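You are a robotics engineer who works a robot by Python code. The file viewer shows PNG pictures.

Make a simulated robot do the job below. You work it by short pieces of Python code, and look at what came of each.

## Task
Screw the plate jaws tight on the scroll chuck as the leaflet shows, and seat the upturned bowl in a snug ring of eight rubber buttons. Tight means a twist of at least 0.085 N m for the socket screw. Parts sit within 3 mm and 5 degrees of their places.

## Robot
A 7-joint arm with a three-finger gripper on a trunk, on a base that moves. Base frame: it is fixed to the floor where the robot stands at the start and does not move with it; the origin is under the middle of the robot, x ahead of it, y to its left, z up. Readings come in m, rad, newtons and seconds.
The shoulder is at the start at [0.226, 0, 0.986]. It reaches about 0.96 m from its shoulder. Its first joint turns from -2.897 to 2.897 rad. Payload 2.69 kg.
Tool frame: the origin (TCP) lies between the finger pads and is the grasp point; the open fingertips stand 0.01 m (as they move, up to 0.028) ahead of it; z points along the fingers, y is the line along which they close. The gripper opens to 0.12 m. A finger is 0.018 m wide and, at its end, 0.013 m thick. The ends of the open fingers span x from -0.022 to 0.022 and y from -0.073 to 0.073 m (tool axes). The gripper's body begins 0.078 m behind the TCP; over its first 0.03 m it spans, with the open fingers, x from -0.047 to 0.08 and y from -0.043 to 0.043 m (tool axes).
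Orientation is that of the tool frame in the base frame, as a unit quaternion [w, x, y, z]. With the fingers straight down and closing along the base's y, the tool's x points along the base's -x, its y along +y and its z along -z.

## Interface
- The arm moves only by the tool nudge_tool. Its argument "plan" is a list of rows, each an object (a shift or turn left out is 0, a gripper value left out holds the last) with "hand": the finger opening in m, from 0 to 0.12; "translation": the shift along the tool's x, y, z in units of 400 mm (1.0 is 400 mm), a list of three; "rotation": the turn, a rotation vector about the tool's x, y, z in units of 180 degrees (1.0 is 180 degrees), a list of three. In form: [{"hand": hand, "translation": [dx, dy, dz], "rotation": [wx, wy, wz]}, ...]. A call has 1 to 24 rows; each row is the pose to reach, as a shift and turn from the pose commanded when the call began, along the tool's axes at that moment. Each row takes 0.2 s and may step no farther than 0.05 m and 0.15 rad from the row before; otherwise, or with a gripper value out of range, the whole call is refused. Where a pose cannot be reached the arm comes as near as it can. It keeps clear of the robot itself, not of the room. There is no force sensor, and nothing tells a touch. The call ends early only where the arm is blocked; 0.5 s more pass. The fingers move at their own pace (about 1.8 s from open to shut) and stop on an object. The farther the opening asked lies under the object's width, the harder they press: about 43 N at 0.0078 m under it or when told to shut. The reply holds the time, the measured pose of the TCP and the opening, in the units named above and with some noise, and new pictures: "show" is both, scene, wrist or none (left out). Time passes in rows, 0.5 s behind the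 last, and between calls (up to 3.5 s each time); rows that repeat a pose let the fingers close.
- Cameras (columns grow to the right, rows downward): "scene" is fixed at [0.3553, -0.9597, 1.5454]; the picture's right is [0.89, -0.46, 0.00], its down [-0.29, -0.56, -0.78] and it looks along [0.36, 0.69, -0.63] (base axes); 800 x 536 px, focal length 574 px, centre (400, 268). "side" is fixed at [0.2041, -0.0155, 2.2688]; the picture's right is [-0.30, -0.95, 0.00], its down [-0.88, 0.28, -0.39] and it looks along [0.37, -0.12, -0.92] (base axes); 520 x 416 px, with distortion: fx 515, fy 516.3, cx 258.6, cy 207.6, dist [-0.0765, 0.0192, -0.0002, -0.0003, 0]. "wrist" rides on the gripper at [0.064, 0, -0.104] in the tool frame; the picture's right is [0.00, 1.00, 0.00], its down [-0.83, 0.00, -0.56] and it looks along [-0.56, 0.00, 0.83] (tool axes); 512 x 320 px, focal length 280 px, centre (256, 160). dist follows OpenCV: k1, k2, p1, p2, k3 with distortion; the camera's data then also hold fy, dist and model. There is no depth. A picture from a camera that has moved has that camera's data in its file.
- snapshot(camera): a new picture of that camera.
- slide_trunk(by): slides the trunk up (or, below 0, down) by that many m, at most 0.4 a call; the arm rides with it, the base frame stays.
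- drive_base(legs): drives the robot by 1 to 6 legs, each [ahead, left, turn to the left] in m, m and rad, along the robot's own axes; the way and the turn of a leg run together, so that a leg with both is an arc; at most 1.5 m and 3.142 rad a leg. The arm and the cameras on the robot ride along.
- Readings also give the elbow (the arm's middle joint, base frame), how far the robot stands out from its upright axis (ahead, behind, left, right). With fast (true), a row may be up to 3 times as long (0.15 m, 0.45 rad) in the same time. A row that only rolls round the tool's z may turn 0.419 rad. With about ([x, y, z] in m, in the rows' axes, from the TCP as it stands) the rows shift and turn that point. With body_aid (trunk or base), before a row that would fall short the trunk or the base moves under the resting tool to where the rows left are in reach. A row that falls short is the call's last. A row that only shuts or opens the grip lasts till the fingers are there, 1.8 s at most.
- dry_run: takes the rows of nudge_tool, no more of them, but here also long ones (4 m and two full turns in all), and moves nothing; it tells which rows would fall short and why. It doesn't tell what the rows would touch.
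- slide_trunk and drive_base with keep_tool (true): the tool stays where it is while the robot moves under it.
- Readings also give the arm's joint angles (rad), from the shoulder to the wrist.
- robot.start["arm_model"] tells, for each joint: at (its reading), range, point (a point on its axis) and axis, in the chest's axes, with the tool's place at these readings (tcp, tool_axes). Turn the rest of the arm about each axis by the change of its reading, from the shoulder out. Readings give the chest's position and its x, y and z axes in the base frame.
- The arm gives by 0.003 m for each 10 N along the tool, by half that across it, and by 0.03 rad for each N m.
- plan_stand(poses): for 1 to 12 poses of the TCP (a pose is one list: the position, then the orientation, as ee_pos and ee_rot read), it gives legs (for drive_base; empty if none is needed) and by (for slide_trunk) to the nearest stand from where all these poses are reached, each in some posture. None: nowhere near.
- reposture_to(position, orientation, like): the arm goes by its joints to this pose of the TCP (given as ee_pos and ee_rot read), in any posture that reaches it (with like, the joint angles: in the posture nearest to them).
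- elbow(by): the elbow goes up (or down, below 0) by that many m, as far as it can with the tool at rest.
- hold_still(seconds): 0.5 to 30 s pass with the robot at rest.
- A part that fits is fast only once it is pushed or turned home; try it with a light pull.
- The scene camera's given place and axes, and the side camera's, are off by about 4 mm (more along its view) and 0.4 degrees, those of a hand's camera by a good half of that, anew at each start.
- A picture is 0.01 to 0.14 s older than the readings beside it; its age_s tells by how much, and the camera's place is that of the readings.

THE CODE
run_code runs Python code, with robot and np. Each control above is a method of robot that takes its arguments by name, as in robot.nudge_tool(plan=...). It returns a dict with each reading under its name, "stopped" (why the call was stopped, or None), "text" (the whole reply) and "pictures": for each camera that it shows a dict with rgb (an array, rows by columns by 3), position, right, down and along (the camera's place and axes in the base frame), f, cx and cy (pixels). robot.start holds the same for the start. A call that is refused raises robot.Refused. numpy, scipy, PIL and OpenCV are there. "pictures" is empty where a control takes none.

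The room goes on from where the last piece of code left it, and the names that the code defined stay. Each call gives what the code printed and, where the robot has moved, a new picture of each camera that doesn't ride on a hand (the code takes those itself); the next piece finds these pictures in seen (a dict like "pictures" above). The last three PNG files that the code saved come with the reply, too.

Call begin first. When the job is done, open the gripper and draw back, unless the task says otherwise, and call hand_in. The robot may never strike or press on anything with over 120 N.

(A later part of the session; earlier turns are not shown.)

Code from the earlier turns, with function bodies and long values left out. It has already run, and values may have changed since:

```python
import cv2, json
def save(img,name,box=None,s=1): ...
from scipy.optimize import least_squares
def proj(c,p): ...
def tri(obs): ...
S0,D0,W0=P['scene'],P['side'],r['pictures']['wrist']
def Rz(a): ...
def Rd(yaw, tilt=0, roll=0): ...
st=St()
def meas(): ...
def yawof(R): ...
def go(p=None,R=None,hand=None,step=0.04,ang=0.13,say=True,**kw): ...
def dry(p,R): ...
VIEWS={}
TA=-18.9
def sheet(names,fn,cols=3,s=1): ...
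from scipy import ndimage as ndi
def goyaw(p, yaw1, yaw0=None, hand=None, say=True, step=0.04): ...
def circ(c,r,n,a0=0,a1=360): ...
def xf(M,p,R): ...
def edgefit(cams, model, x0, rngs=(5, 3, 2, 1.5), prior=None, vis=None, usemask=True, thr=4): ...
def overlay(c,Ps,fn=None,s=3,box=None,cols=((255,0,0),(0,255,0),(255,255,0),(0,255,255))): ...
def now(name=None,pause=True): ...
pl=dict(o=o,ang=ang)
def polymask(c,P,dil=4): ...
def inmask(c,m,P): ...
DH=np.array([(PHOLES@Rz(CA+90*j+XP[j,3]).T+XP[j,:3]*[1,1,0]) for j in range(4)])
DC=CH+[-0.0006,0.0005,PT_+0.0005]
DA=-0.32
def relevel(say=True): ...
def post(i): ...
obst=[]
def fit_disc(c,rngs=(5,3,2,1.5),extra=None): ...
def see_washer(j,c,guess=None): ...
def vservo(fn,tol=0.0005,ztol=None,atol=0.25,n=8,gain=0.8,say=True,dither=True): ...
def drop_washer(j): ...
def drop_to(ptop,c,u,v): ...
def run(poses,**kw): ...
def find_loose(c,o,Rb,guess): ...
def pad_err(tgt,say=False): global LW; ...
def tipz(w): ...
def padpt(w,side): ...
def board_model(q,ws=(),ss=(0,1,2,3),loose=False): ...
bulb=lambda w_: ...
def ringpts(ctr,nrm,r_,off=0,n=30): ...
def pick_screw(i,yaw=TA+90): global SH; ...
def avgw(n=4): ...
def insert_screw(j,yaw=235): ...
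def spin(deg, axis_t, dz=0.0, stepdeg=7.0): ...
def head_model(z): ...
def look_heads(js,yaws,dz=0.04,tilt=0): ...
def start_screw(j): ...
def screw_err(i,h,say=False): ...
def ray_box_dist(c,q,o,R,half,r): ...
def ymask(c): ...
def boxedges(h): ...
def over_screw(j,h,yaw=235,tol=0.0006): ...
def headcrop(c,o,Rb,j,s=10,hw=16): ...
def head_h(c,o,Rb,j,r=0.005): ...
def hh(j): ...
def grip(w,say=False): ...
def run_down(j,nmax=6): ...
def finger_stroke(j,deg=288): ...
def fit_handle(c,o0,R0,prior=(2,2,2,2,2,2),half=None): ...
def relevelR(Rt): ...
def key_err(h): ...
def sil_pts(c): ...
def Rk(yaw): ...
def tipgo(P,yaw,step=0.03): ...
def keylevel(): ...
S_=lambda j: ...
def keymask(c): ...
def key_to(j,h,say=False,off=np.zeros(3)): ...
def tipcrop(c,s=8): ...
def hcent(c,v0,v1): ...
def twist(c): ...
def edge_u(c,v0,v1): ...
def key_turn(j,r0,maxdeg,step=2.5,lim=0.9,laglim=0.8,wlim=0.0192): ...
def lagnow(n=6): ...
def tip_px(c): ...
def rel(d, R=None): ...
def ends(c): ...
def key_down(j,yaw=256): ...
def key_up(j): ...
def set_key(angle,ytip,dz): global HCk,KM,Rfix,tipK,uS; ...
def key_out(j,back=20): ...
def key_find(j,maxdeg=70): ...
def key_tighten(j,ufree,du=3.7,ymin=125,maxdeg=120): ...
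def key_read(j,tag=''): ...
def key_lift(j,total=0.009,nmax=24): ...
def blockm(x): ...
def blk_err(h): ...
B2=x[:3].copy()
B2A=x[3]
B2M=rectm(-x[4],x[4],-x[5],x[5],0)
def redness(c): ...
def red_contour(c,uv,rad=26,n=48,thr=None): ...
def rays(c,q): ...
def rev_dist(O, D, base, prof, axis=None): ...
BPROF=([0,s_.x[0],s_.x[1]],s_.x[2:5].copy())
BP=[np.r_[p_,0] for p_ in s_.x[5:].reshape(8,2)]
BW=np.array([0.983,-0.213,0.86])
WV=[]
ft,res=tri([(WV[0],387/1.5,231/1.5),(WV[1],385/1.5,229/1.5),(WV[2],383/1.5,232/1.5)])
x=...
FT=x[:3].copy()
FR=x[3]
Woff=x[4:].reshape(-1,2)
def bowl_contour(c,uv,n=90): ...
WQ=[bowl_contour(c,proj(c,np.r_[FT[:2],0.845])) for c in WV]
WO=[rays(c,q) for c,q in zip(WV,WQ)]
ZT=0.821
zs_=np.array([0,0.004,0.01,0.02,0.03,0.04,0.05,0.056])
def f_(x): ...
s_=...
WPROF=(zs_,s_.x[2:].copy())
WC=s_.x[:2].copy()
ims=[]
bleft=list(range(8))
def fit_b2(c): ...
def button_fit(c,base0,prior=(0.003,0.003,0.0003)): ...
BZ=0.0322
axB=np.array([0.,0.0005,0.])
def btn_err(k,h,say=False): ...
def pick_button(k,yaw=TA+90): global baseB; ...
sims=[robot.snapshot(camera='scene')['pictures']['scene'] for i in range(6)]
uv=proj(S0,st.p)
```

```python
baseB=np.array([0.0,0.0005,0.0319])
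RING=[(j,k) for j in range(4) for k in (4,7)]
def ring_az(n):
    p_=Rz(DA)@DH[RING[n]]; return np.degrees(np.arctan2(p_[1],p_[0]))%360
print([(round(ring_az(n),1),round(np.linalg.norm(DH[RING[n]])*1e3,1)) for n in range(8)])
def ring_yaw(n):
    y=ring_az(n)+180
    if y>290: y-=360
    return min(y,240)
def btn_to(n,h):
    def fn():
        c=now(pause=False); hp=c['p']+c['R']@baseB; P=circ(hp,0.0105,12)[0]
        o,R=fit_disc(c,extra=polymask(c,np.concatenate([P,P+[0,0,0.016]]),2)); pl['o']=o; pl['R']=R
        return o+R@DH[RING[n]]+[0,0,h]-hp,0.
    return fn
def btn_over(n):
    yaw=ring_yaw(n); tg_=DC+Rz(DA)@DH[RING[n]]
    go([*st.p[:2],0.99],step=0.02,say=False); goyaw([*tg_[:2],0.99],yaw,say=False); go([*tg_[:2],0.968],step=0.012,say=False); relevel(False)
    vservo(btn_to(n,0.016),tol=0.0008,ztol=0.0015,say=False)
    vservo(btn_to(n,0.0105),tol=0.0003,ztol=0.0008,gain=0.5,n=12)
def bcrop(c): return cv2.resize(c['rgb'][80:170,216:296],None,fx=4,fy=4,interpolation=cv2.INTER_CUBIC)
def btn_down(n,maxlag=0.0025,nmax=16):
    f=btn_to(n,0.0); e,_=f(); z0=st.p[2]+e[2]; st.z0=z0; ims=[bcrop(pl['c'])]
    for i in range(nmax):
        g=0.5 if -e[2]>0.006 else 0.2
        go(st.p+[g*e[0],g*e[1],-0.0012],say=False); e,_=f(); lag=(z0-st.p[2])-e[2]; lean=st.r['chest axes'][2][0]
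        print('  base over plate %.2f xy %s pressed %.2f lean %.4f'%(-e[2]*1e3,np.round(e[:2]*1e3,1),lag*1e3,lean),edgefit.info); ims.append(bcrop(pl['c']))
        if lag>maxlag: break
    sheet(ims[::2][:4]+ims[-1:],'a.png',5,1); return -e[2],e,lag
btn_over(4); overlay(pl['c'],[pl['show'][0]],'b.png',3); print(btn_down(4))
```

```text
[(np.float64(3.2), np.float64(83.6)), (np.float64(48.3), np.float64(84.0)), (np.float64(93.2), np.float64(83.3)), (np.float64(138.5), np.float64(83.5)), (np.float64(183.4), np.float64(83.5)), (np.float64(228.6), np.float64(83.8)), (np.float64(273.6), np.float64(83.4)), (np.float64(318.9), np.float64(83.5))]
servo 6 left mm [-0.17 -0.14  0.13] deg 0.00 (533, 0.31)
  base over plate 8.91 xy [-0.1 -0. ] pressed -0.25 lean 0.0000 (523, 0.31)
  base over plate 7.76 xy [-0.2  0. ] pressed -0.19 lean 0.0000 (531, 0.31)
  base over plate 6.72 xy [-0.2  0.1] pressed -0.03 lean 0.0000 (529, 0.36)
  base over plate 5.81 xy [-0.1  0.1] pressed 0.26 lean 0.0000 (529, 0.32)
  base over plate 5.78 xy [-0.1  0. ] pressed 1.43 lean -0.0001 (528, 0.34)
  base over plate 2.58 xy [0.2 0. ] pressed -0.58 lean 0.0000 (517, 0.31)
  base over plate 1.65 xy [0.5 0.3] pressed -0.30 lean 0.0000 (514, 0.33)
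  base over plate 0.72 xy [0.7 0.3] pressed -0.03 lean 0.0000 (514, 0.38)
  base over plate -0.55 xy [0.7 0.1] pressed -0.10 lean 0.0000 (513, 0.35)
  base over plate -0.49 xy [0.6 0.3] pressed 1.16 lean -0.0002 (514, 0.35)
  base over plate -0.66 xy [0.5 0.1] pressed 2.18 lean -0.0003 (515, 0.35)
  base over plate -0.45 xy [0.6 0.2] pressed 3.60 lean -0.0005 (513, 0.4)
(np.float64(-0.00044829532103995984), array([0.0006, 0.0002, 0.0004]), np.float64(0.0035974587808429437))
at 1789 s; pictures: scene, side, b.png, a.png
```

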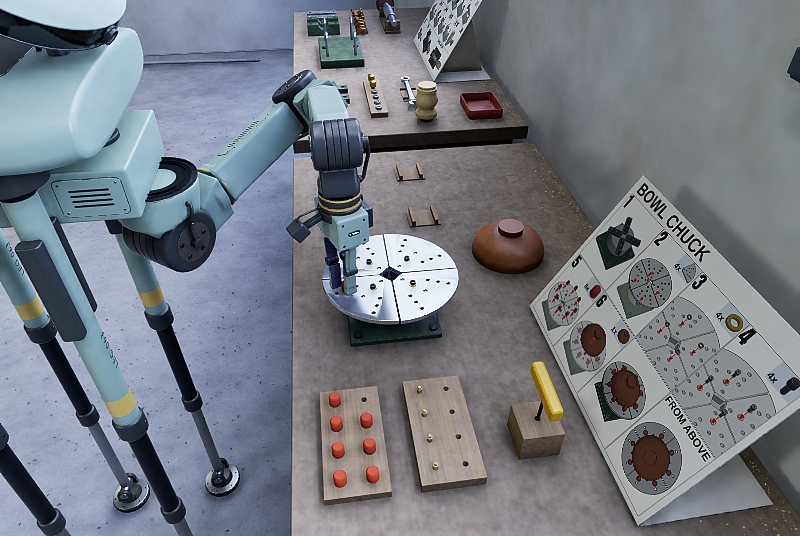

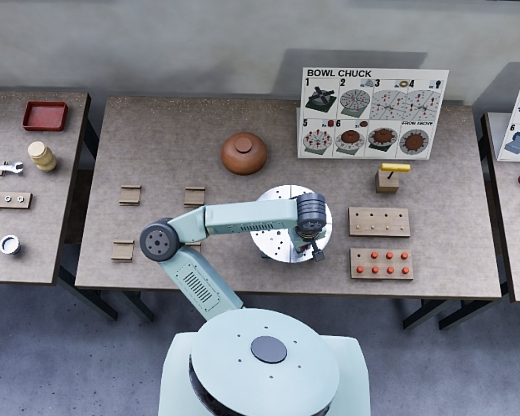

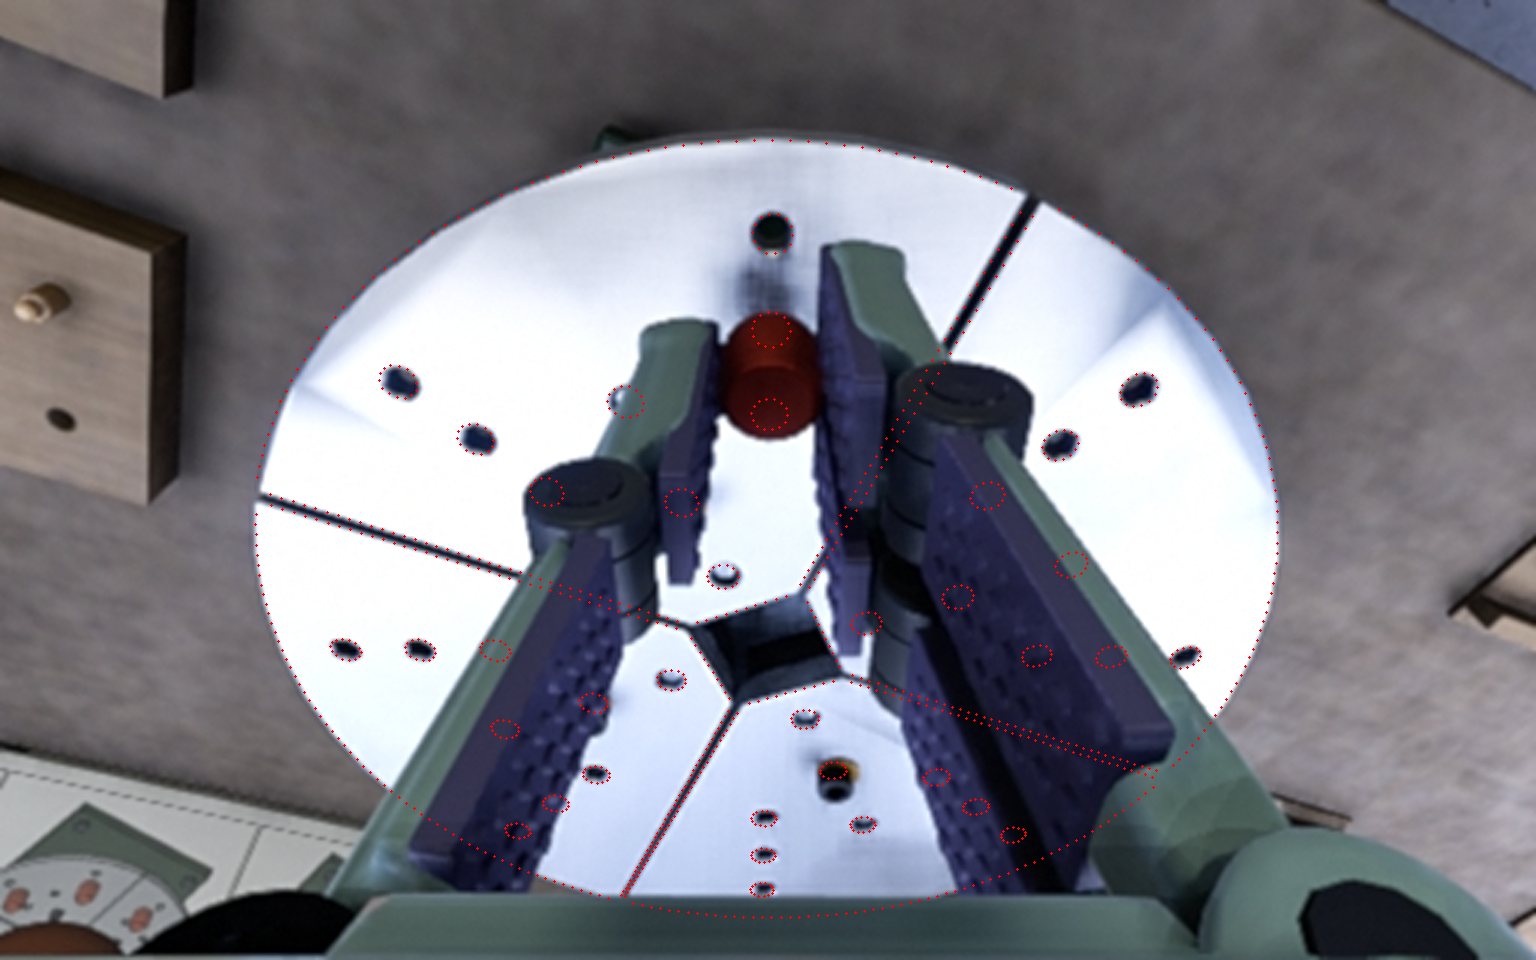

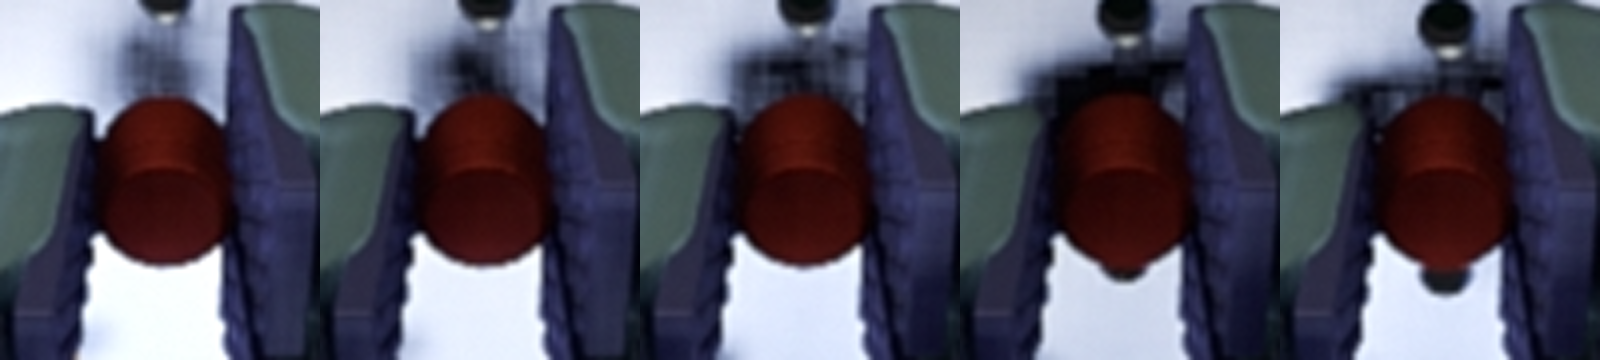

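```python
def btn_step(n,dz,tag=''):
    go(st.p+[0,0,dz],step=0.0015,say=False); e,_=btn_to(n,0.0)(); lag=(st.z0-st.p[2])-e[2]; c=pl['c']
    q=red_contour(c,(257,125),rad=42,n=72)
    print(' %s base over plate %.2f xy %s pressed %.2f lean %.4f | outline v %.2f..%.2f'%(tag,-e[2]*1e3,np.round(e[:2]*1e3,1),lag*1e3,st.r['chest axes'][2][0],q[:,1].min(),q[:,1].max())); return -e[2],lag
for i in range(3): btn_step(4,-0.0013,'push')
h_,lag=btn_step(4,0.004,'ease'); h_,lag=btn_step(4,lag,'neutral')
for i in range(3): btn_step(4,0.0008,'pull')
```

```text
push base over plate -0.45 xy [0.6 0.2] pressed 4.90 lean -0.0005 | outline v 103.98..147.80
 push base over plate -0.50 xy [0.6 0.2] pressed 6.15 lean -0.0008 | outline v 103.80..147.81
 push base over plate -0.59 xy [0.5 0.2] pressed 7.35 lean -0.0010 | outline v 102.59..148.10
 ease base over plate -0.58 xy [0.5 0.3] pressed 3.37 lean -0.0004 | outline v 103.80..148.00
 neutral base over plate -0.44 xy [ 0.3 -0.3] pressed 0.13 lean -0.0001 | outline v 102.39..148.10
 pull base over plate 0.30 xy [ 0.3 -0.3] pressed 0.08 lean 0.0000 | outline v 102.30..148.00
 pull base over plate 1.08 xy [ 0.1 -0.1] pressed 0.06 lean -0.0001 | outline v 102.20..148.10
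 pull base over plate 2.02 xy [ 0.1 -0. ] pressed 0.19 lean 0.0000 | outline v 103.50..147.91
at 1793 s; pictures: scene, side
```

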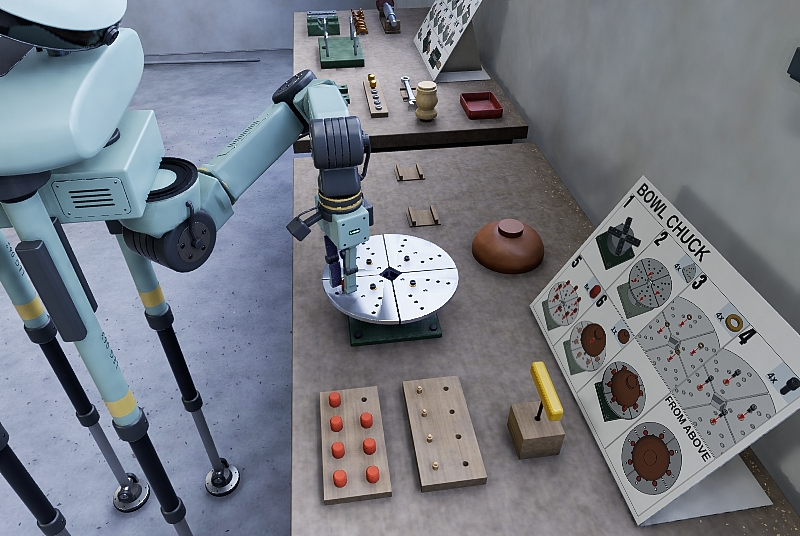

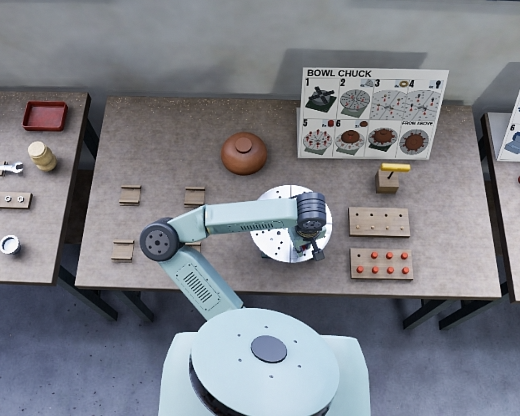

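```python
def btn_release(n):
    e,_=btn_to(n,0.0)(); lag=(st.z0-st.p[2])-e[2]
    go(st.p+[0,0,lag-0.0008],say=False); grip(0.0155); grip(0.021); grip(0.03); go(st.p+[0,0,0.018],step=0.005,say=False)
    obst.append((Rz(DA)@DH[RING[n]],0.0105,0.016)); c=avgw(3); o,R=fit_disc(c); b=o+R@DH[RING[n]]
    d=button_fit(c,b,prior=(0.003,0.003,0.00001))-b; print('button',n,'off its hole by (tool axes, mm)',np.round(c['R'].T@d*1e3,2),button_fit.info); return c,o,R
btn_step(4,-0.0025); btn_step(4,-0.002)
c,o,R=btn_release(4); save(c['rgb'],'a.png',(196,50,316,150),8)
# two opposite views for the height
obs=[(c,o,R)]
for y in (ring_yaw(4)+90,ring_yaw(4)+180):
    tg_=DC+Rz(DA)@DH[RING[4]]; Rr=Rd(y); goyaw([*(tg_+Rr[:,0]*0.03)[:2],0.965],y,hand=0.05,say=False); c=avgw(3); obs.append((c,*fit_disc(c)))
def btn_multi(obs,n):
    L=[]
    for c,o,R in obs:
        b=o+R@DH[RING[n]]; button_fit(c,b,prior=(0.003,0.003,0.00001)); L.append((b,*rays(c,button_fit.q)))
    s=least_squares(lambda x: np.concatenate([rev_dist(O,D,b+x[:3],(BPROF[0],BPROF[1]+x[3]),x[4:6]*0)*1e3 for b,O,D in L]),np.zeros(6),loss='cauchy',f_scale=0.25,x_scale=1e-3)
    return np.round(s.x[:4]*1e3,2),round(float(np.median(abs(s.fun))),2)
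print('x,y,z,radius against a button flush on its board:',btn_multi(obs,4))
sheet([ob[0]['rgb'][50:200,181:331] for ob in obs],'b.png',3,3.4)
```

```text
base over plate 0.89 xy [ 0.2 -0. ] pressed 1.56 lean -0.0002 | outline v 102.09..148.01
  base over plate -0.56 xy [ 0.3 -0.2] pressed 2.11 lean -0.0002 | outline v 102.49..148.11
button 4 off its hole by (tool axes, mm) [ 0.8  -0.54 -0.  ] (72, 0.3)
x,y,z,radius against a button flush on its board: (array([-0.43,  0.14, -0.66, -0.33]), 0.25)
at 1805 s; pictures: scene, side, a.png, b.png
```

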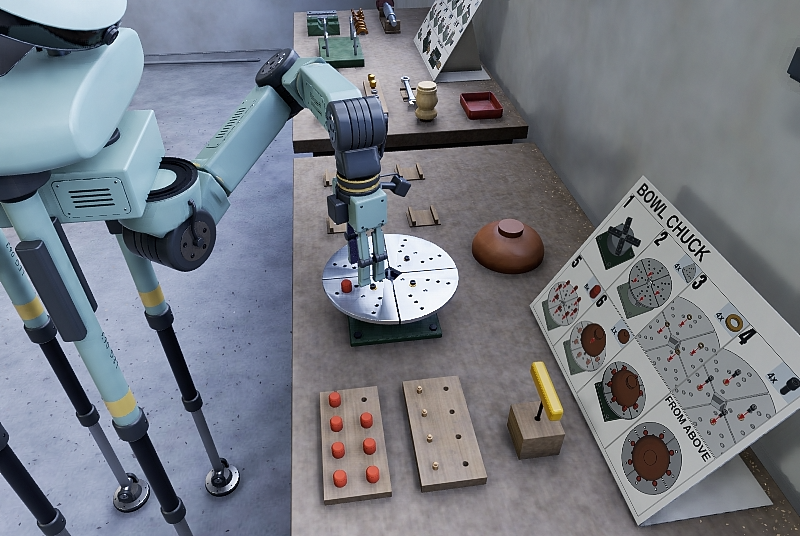

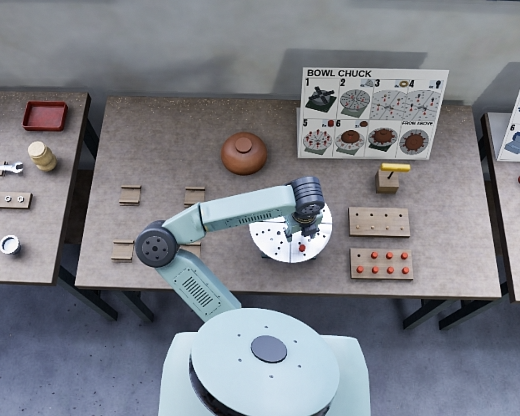

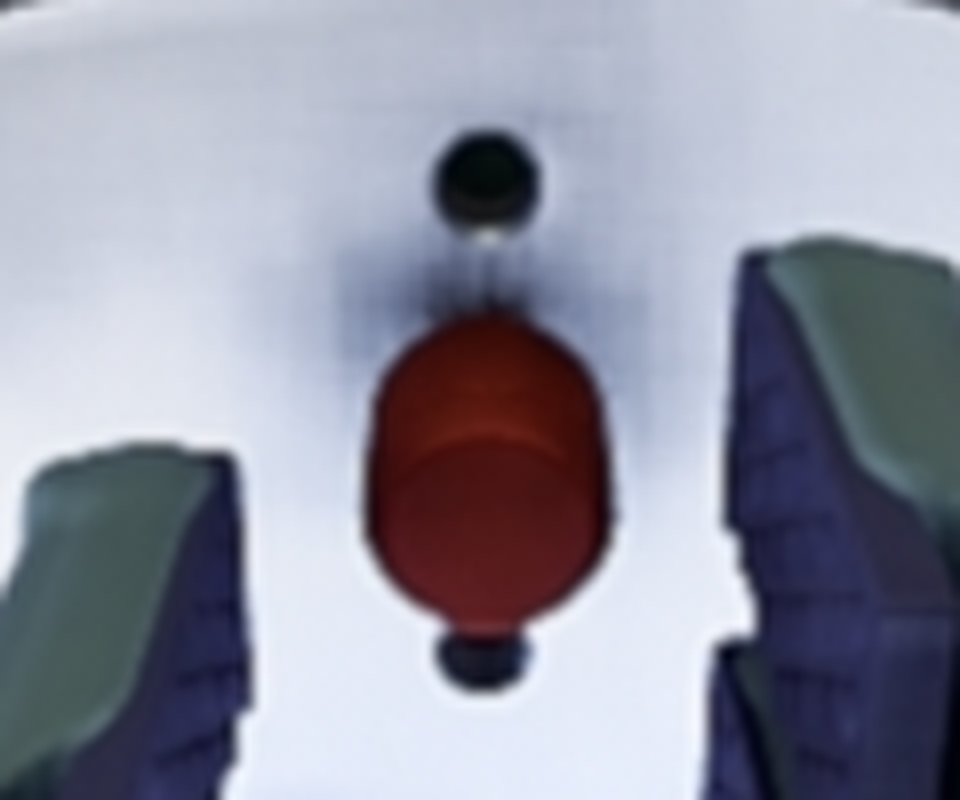

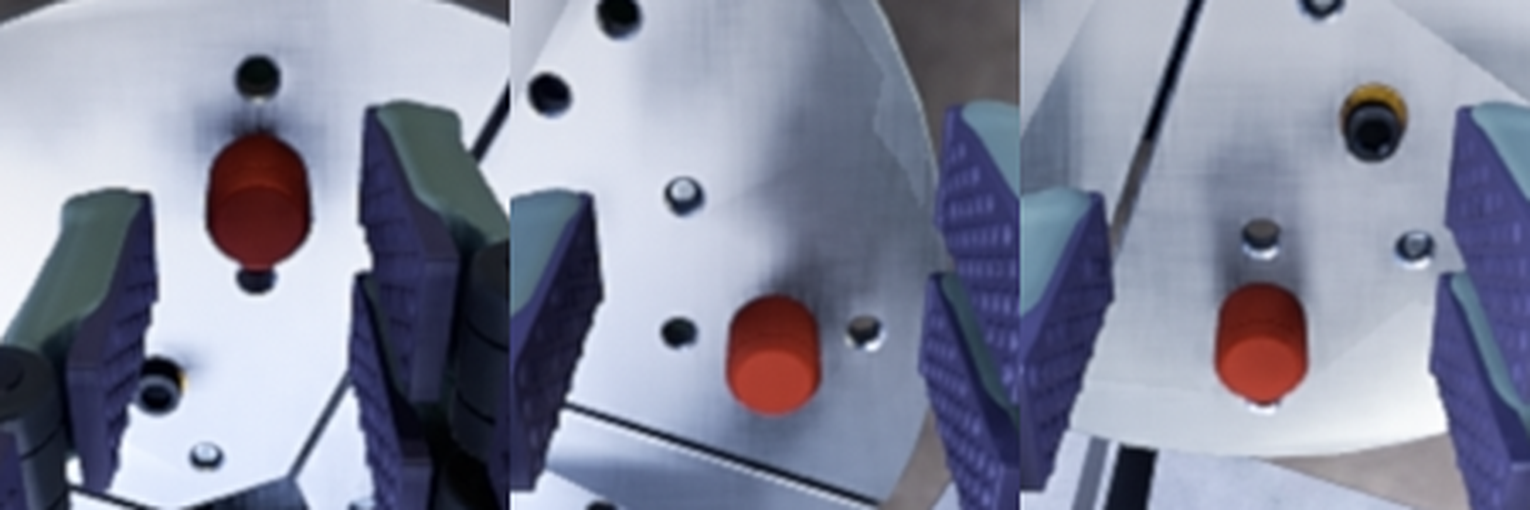

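```python
def btn_err(k,h,say=False):
    def fn():
        c=now(pause=False); o,R=fit_b2(c); b=button_fit(c,o+R@BP[k],prior=(0.003,0.003,0.00001)); pl.update(c=c,b=b)
        return b+[0,0,h]-(c['p']+c['R']@axB),0.
    return fn
def pick_button(k,yaw=TA+90):
    global baseB
    wp=B2+Rz(B2A)@BP[k]
    if st.p[2]<0.98: go([*st.p[:2],0.985],step=0.025,say=False)
    goyaw([*wp[:2],0.985],yaw,hand=0.03,say=False); go([*wp[:2],B2[2]+BZ+0.024],step=0.025,say=False); relevel(False)
    vservo(btn_err(k,BZ+0.018),tol=0.001,ztol=0.002,say=False)
    vservo(btn_err(k,BZ),tol=0.0006,ztol=0.0009,gain=0.6)
    c=pl['c']; b0=c['R'].T@(pl['b']-c['p']); ims=[bcrop(c)]
    grip(0.02); grip(0.008); bleft.remove(k); P0=st.p.copy()
    for dz in (0.005,0.011):
        go(P0+[0,0,dz],step=0.002,say=False)
        assert st.r['chest axes'][2][0]<0.0008,'button held back'
    go(P0+[0,0,0.03],step=0.006,say=False); c=avgw(3); ims.append(bcrop(c))
    b=c['R'].T@(button_fit(c,c['p']+c['R']@b0,prior=(0.003,0.003,0.00001))-c['p'])
    baseB=np.array([0,0.5*b[1]+0.00025,b[2]+b[0]*2.1-0.0003]); print('button base in tool',np.round(b0*1e3,2),'->',np.round(b*1e3,2),np.round(baseB*1e3,2),button_fit.info,'w',c['w'])
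    assert 0.0155<c['w']<0.018 and abs(baseB[2]-0.032)<0.003; return ims
ims=pick_button(1); btn_over(5); h_,e,lag=btn_down(5)
if h_<0.001:
    btn_step(5,lag-0.0015,'ease'); spin(-100,baseB); h_,lag=btn_step(5,0,'turned'); btn_step(5,lag,'neutral')
    for i in range(2): btn_step(5,0.001,'pull')
    btn_step(5,-0.0025); btn_step(5,-0.002)
```

```text
servo 3 left mm [ 0.19 -0.05 -0.51] deg 0.00 (56, 0.06)
button base in tool [-0.12  0.14 32.71] -> [-0.05  0.37 32.71] [ 0.    0.43 32.3 ] (32, 0.12) w 0.0171
servo 4 left mm [-0.23  0.13 -0.52] deg 0.00 (564, 0.32)
  base over plate 11.02 xy [-0.2  0.1] pressed 1.21 lean 0.0000 (559, 0.3)
  base over plate 9.96 xy [-0.2  0.2] pressed 1.36 lean 0.0000 (561, 0.32)
  base over plate 8.76 xy [ 0.5 -0.2] pressed 1.36 lean 0.0000 (558, 0.32)
  base over plate 6.40 xy [-0.2  0.1] pressed 0.20 lean -0.0001 (559, 0.3)
  base over plate 6.32 xy [-0.1 -0. ] pressed 1.32 lean -0.0003 (557, 0.34)
  base over plate 3.27 xy [ 0.  -0.2] pressed -0.53 lean 0.0000 (550, 0.34)
  base over plate 1.87 xy [-0.  -0.2] pressed -0.74 lean 0.0000 (543, 0.35)
  base over plate 0.08 xy [ 0.4 -0.6] pressed -1.32 lean 0.0000 (537, 0.32)
  base over plate 0.08 xy [ 0.5 -0.5] pressed -0.13 lean 0.0000 (538, 0.34)
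  base over plate 0.04 xy [ 0.5 -0.4] pressed 1.03 lean -0.0001 (532, 0.33)
  base over plate -0.06 xy [ 0.4 -0.4] pressed 2.13 lean -0.0005 (537, 0.28)
  base over plate -0.05 xy [ 0.4 -0.4] pressed 3.35 lean -0.0005 (535, 0.3)
 ease base over plate -0.04 xy [ 0.4 -0.3] pressed 1.51 lean -0.0004 | outline v 104.30..147.30
 turned base over plate 0.13 xy [ 0.1 -0.2] pressed 1.68 lean -0.0002 | outline v 102.69..145.10
 neutral base over plate 0.10 xy [ 0.1 -0.2] pressed -0.03 lean -0.0001 | outline v 102.69..145.10
 pull base over plate 0.25 xy [-0.  -0.2] pressed -0.88 lean 0.0000 | outline v 102.40..145.20
 pull base over plate 0.10 xy [-0.1 -0.3] pressed -2.04 lean 0.0000 | outline v 102.60..145.10
  base over plate 0.11 xy [ 0.1 -0.3] pressed 0.48 lean -0.0001 | outline v 102.69..145.10
  base over plate 0.15 xy [ 0.1 -0.3] pressed 2.51 lean -0.0004 | outline v 102.59..145.10
at 1838 s; pictures: scene, side, a.png
```

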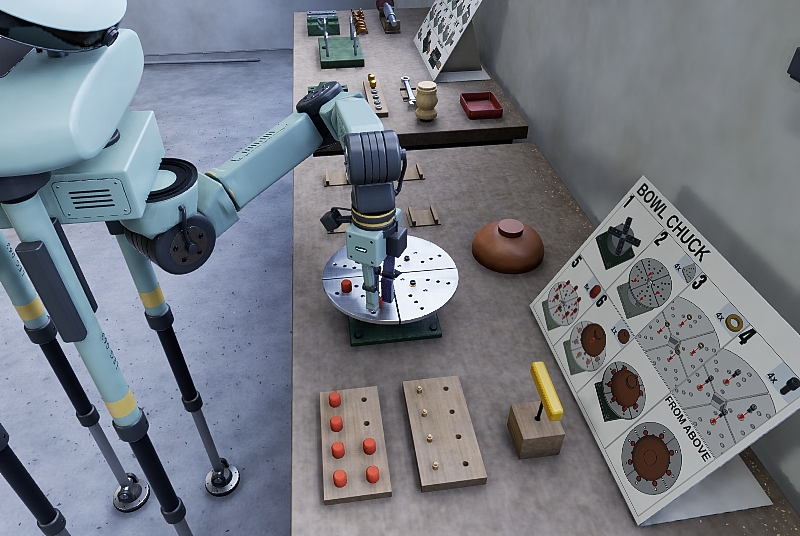

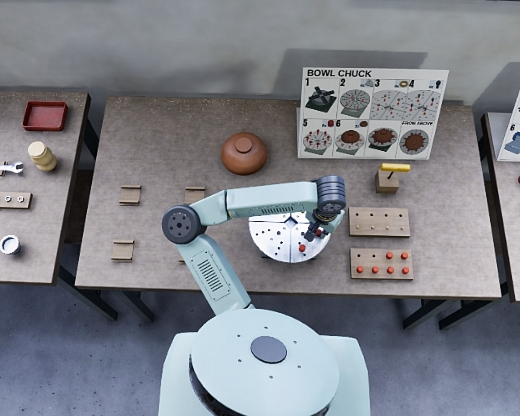

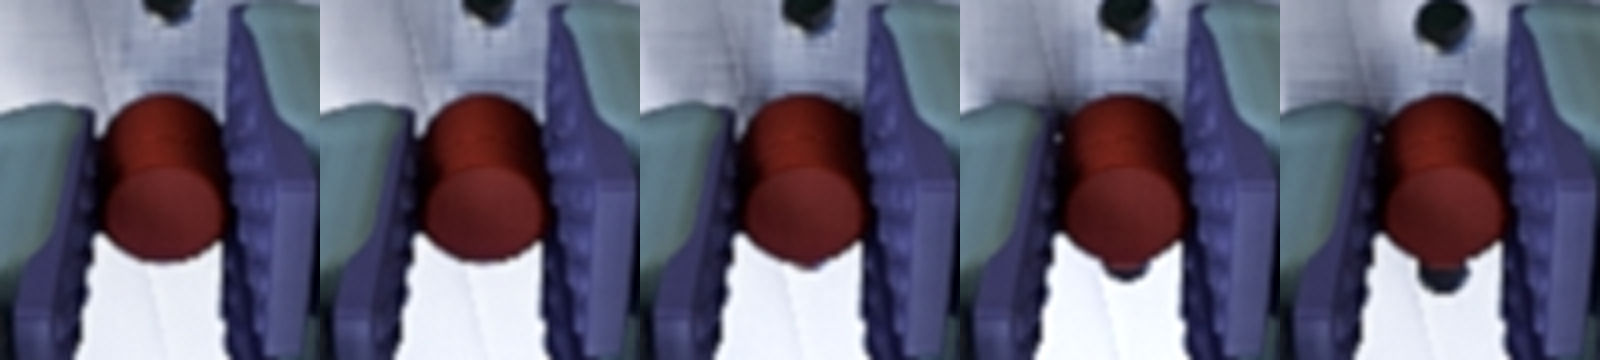

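```python
h_,lag=btn_step(5,0.0025,'neutral')
for i in range(6):
    h_,lag=btn_step(5,0.001,'pull')
    if h_>0.002: break
go(st.p+[0,0,-0.001],say=False)
for i in range(8):
    h_,lag=btn_step(5,-0.0012,'down')
    if lag>0.0025: break
```

```text
neutral base over plate 0.11 xy [ 0.  -0.3] pressed -0.03 lean -0.0001 | outline v 102.50..145.10
 pull base over plate 0.14 xy [ 0.  -0.3] pressed -0.99 lean 0.0000 | outline v 102.69..145.10
 pull base over plate 1.13 xy [ 0.1 -0.3] pressed -1.01 lean 0.0002 | outline v 102.40..145.10
 pull base over plate 1.62 xy [ 0.2 -0.2] pressed -1.52 lean 0.0000 | outline v 102.29..145.20
 pull base over plate 2.61 xy [-0.  -0.1] pressed -1.52 lean 0.0001 | outline v 102.49..145.10
 down base over plate 2.42 xy [-0.  -0.2] pressed 0.48 lean -0.0003 | outline v 102.29..145.10
 down base over plate 2.05 xy [-0.  -0.2] pressed 1.31 lean -0.0002 | outline v 102.49..145.10
 down base over plate 1.27 xy [ 0.  -0.2] pressed 1.74 lean -0.0003 | outline v 102.49..145.10
 down base over plate 0.04 xy [ 0.1 -0.3] pressed 1.70 lean -0.0004 | outline v 102.69..145.10
 down base over plate 0.07 xy [ 0.1 -0.2] pressed 2.94 lean -0.0005 | outline v 102.59..145.10
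at 1842 s; pictures: scene, side
```

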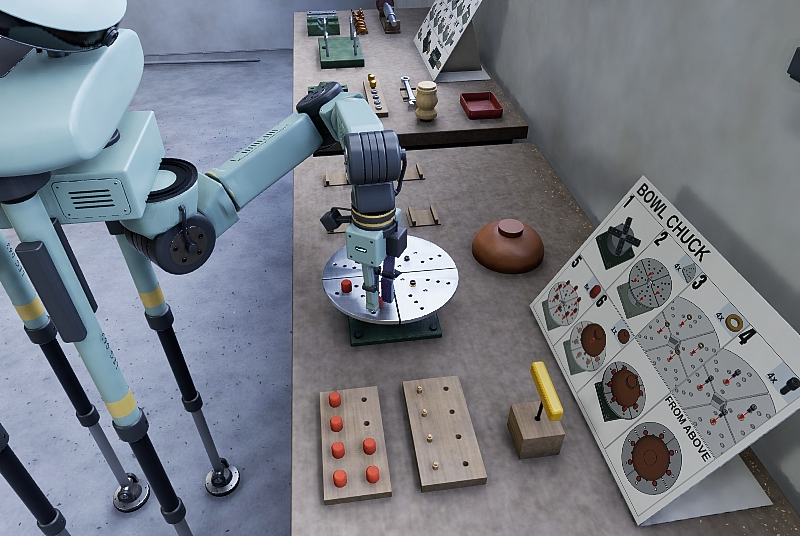

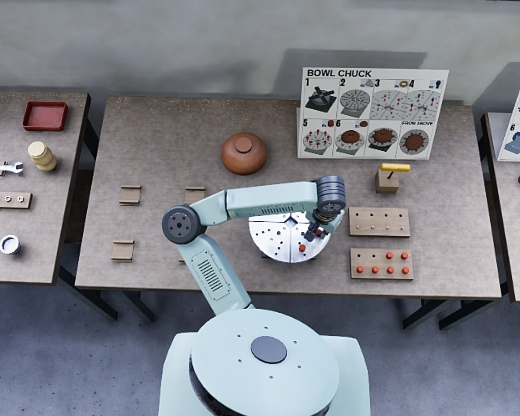

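```python
c,o,R=btn_release(5); shots=[bcrop(c)]
def btn_down(n,maxlag=0.003,nmax=20):
    f=btn_to(n,0.0); e,_=f(); z0=st.p[2]+e[2]; st.z0=z0; log=[]
    for i in range(nmax):
        g=0.5 if -e[2]>0.0055 else 0.3
        go(st.p+[g*e[0],g*e[1],-0.0012],say=False); e,_=f(); lag=(z0-st.p[2])-e[2]; log.append((round(-e[2]*1e3,1),round(lag*1e3,1)))
        if lag>maxlag: break
    print('  (height, pressed)',[(float(a),float(b)) for a,b in log],'xy',np.round(e[:2]*1e3,1),'lean',st.r['chest axes'][2][0]); return -e[2],e,lag
def set_button(k,n):
    pick_button(k); btn_over(n); h_,e,lag=btn_down(n)
    if h_>0.0012: print('NOT HOME'); go(st.p+[0,0,lag+0.001],say=False); return False
    c,o,R=btn_release(n); shots.append(bcrop(c)); return True
for k,n in [(2,6),(3,7),(4,0)]:
    if not set_button(k,n): break
sheet(shots,'a.png',4,1)
```

```text
button 5 off its hole by (tool axes, mm) [0.85 0.32 0.  ] (72, 0.46)
servo 5 left mm [-0.46  0.13 -0.04] deg 0.00 (72, 0.05)
button base in tool [ 0.06  0.88 32.24] -> [ 0.32  0.46 32.24] [ 0.    0.48 32.61] (32, 0.12) w 0.0167
servo 11 left mm [-0.08  0.32  0.73] deg 0.00 (529, 0.42)
  (height, pressed) [(8.7, 0.2), (6.5, -0.9), (6.1, -0.1), (6.1, 1.1), (5.9, 2.2), (5.7, 3.2)] xy [ 0.3 -0.1] lean -0.0005
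NOT HOME
at 1874 s; pictures: scene, side, a.png
```

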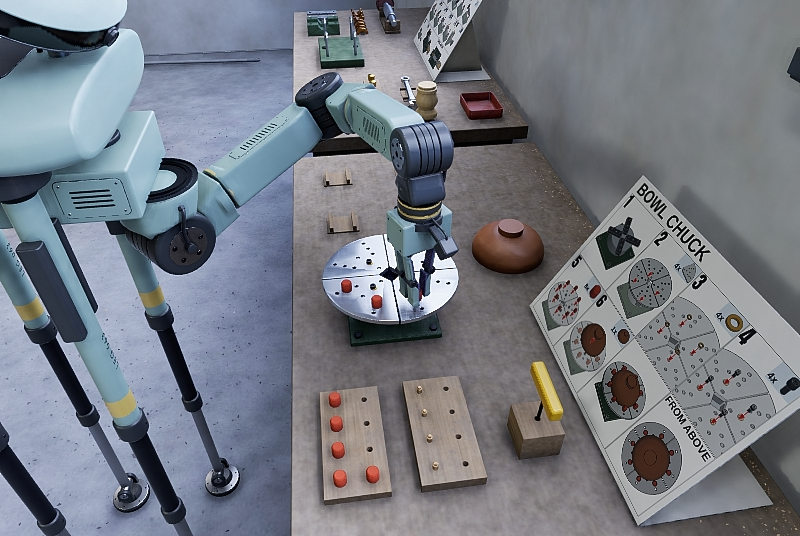

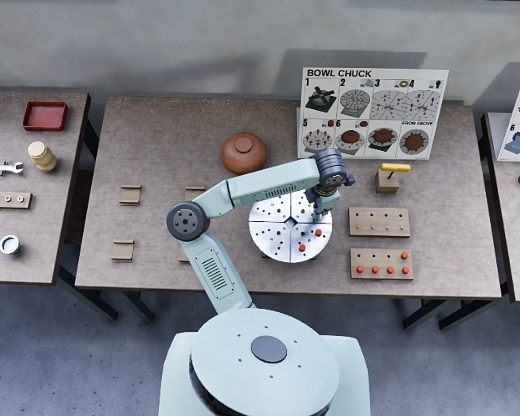

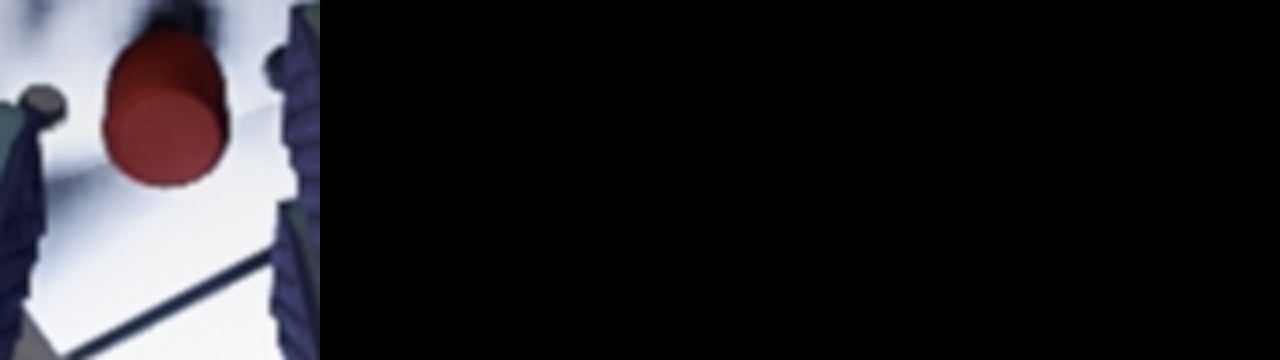

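```python
def btn_down(n,maxlag=0.003,nmax=40,fresh=True):
    f=btn_to(n,0.0); e,_=f(); log=[]; sg=-1; nw=0
    if fresh: st.z0=st.p[2]+e[2]
    lag=(st.z0-st.p[2])-e[2]
    for i in range(nmax):
        if -e[2]>0.0015 and -e[2]<0.0078 and lag>0.0016:
            if nw>=10: break
            a=nw*2.4; d=np.array([np.cos(a),np.sin(a),0])*(0.0007 if nw>=2 else 0)
            go(st.p+0.5*np.r_[e[:2],0]+d,say=False); spin(14*sg,baseB); sg=-sg; nw+=1; tag='t'
        else:
            g=0.5 if -e[2]>0.0065 else 0.2
            go(st.p+[g*e[0],g*e[1],-0.0012],say=False); tag=''
        e,_=f(); lag=(st.z0-st.p[2])-e[2]; log.append('%s%.1f/%.1f'%(tag,-e[2]*1e3,lag*1e3))
        if lag>maxlag+0.001 or (lag>maxlag and -e[2]<0.0015): break
    print('  height/pressed',' '.join(log),'xy',np.round(e[:2]*1e3,1),'lean',st.r['chest axes'][2][0]); return -e[2],e,lag
h_,e,lag=btn_down(6,fresh=False)
if h_<0.0012: c,o,R=btn_release(6); shots.append(bcrop(c)); sheet(shots,'a.png',4,1)
```

```text
height/pressed 6.0/0.4 5.9/1.6 3.7/0.6 3.2/1.3 2.3/1.6 1.4/1.9 0.2/1.9 -0.5/2.3 -0.4/3.7 xy [-0.1  0.4] lean -0.0002
button 6 off its hole by (tool axes, mm) [0.33 0.25 0.  ] (72, 0.17)
at 1883 s; pictures: scene, side, a.png
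```

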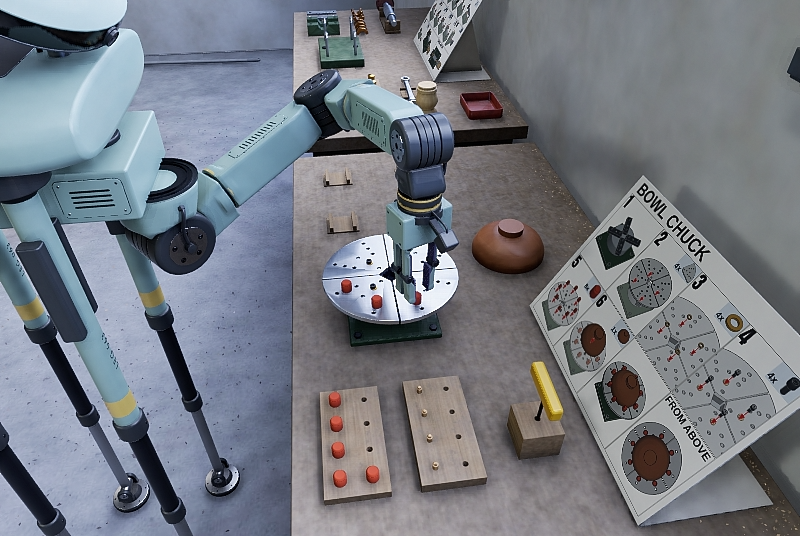

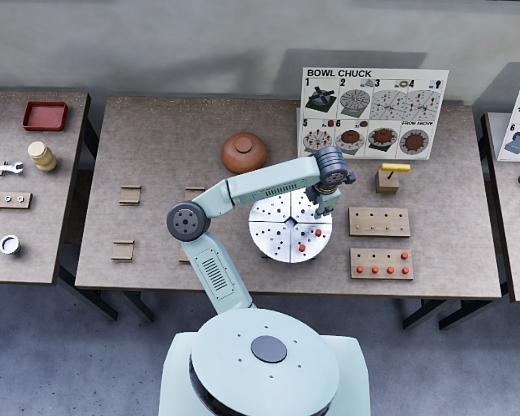

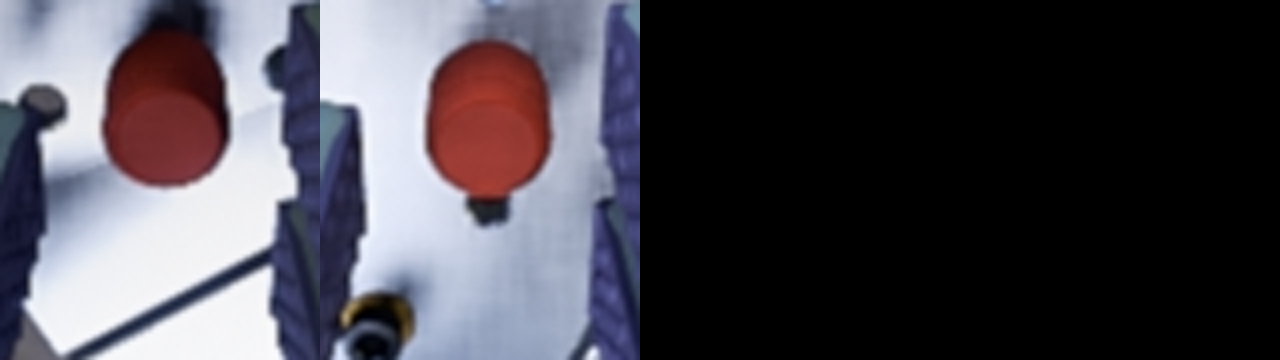

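```python
for k,n in [(3,7),(4,0),(5,1)]:
    if not set_button(k,n): break
sheet(shots,'a.png',4,1)
```

```text
servo 2 left mm [-0.24 -0.4   0.25] deg 0.00 (89, 0.1)
button base in tool [ 0.56  0.67 31.94] -> [ 0.71  0.55 31.94] [ 0.    0.52 33.14] (32, 0.12) w 0.0169
servo 12 left mm [ 0.63  0.49 -0.77] deg 0.00 (565, 0.39)
  height/pressed 9.0/-1.1 8.1/-0.8 6.9/-0.8 5.9/-0.6 5.4/0.1 5.1/1.0 2.0/-0.9 0.5/-1.1 -0.9/-1.4 -1.0/-0.2 -1.0/0.9 -1.0/2.1 -1.0/3.3 xy [ 0.5 -0. ] lean -0.0007
button 7 off its hole by (tool axes, mm) [-0.02 -0.3   0.  ] (72, 0.32)
servo 5 left mm [-0.24 -0.1   0.45] deg 0.00 (36, 0.06)
button base in tool [ 0.07  0.69 31.75] -> [ 0.17  0.3  31.74] [ 0.   0.4 31.8] (32, 0.14) w 0.0173
servo 3 left mm [-0.25  0.08 -0.69] deg 0.00 (521, 0.35)
  height/pressed 10.4/0.4 9.3/0.4 8.2/0.6 6.9/0.4 4.5/-0.7 4.6/0.5 3.8/0.9 2.4/0.8 1.6/1.2 0.5/1.3 0.4/2.4 0.3/3.5 xy [ 0.1 -0.3] lean -0.0003
button 0 off its hole by (tool axes, mm) [-0.13 -0.66  0.  ] (72, 0.17)
servo 6 left mm [-0.21 -0.24 -0.43] deg 0.00 (56, 0.05)
button base in tool [ 0.13  0.61 32.63] -> [ 0.23  0.48 32.63] [ 0.    0.49 32.81] (33, 0.12) w 0.0167
servo 2 left mm [-0.11  0.22 -0.18] deg 0.00 (542, 0.36)
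  height/pressed 9.6/0.2 8.5/0.2 7.4/0.4 6.4/0.5 6.4/1.7 t4.3/-0.4 4.1/0.7 3.2/0.9 0.9/-0.2 0.9/1.0 -0.2/1.1 -0.2/2.3 -0.2/3.5 xy [0. 0.] lean -0.0004
button 1 off its hole by (tool axes, mm) [ 0.1  -0.06  0.  ] (72, 0.22)
at 1980 s; pictures: scene, side, a.png
```

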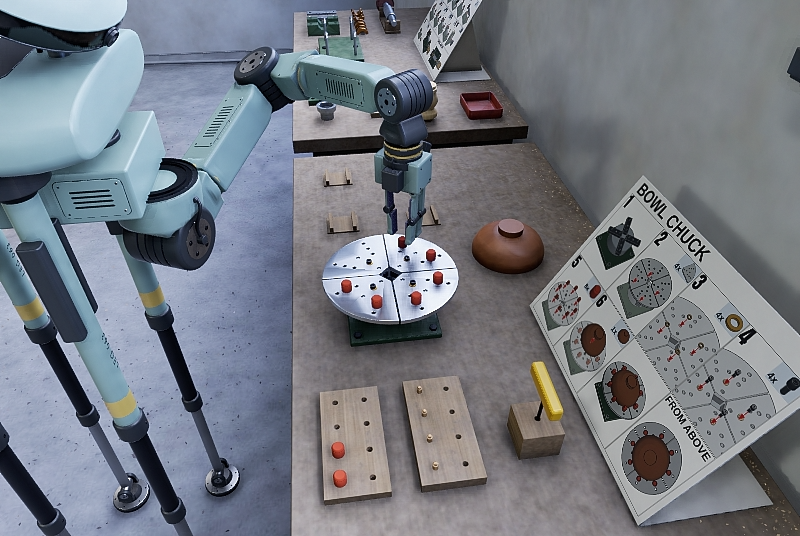

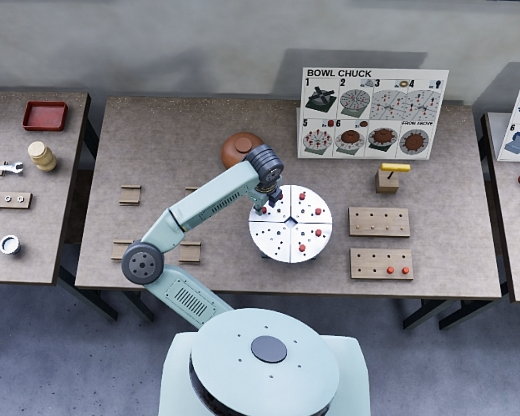

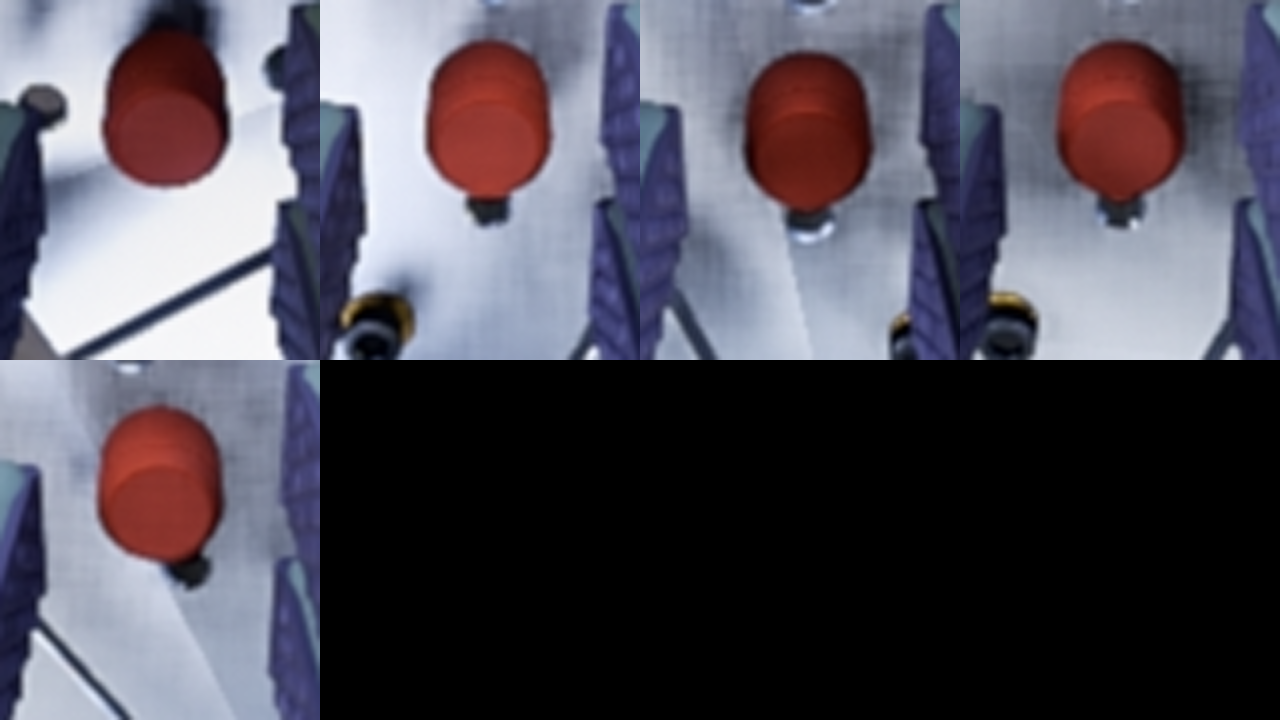

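```python
for k,n in [(6,2),(7,3)]:
    if not set_button(k,n): break
sheet(shots,'a.png',4,1)
```

```text
servo 2 left mm [-0.52  0.03 -0.54] deg 0.00 (72, 0.04)
button base in tool [ 0.17  0.87 32.74] -> [ 0.22  0.45 32.74] [ 0.    0.48 32.91] (32, 0.1) w 0.0167
servo 1 left mm [-0.14  0.13 -0.28] deg 0.00 (483, 0.31)
  height/pressed 9.3/-0.3 7.5/-0.9 6.6/-0.6 5.9/-0.1 5.6/0.9 3.0/-0.6 2.6/0.2 1.1/-0.1 -0.2/-0.2 -0.3/0.9 -0.5/1.9 -0.5/3.1 xy [ 0.1 -0.1] lean -0.0004
button 2 off its hole by (tool axes, mm) [ 0.28 -0.35  0.  ] (72, 0.11)
servo 3 left mm [-0.33 -0.01 -0.88] deg 0.00 (93, 0.07)
button base in tool [ 0.19  0.94 33.08] -> [ 0.36  0.49 33.08] [ 0.    0.49 33.52] (32, 0.1) w 0.0168
servo 1 left mm [ 0.06 -0.28 -0.3 ] deg 0.00 (519, 0.26)
  height/pressed 9.8/0.2 8.7/0.3 7.1/-0.1 7.1/1.1 6.1/1.3 5.1/1.5 3.3/0.9 2.4/1.2 1.7/1.7 t0.1/0.1 -0.4/0.8 -0.3/2.1 -0.4/3.2 xy [-0.2 -0.1] lean -0.0006
button 3 off its hole by (tool axes, mm) [ 0.31  0.91 -0.  ] (72, 0.16)
at 2045 s; pictures: scene, side, a.png
```

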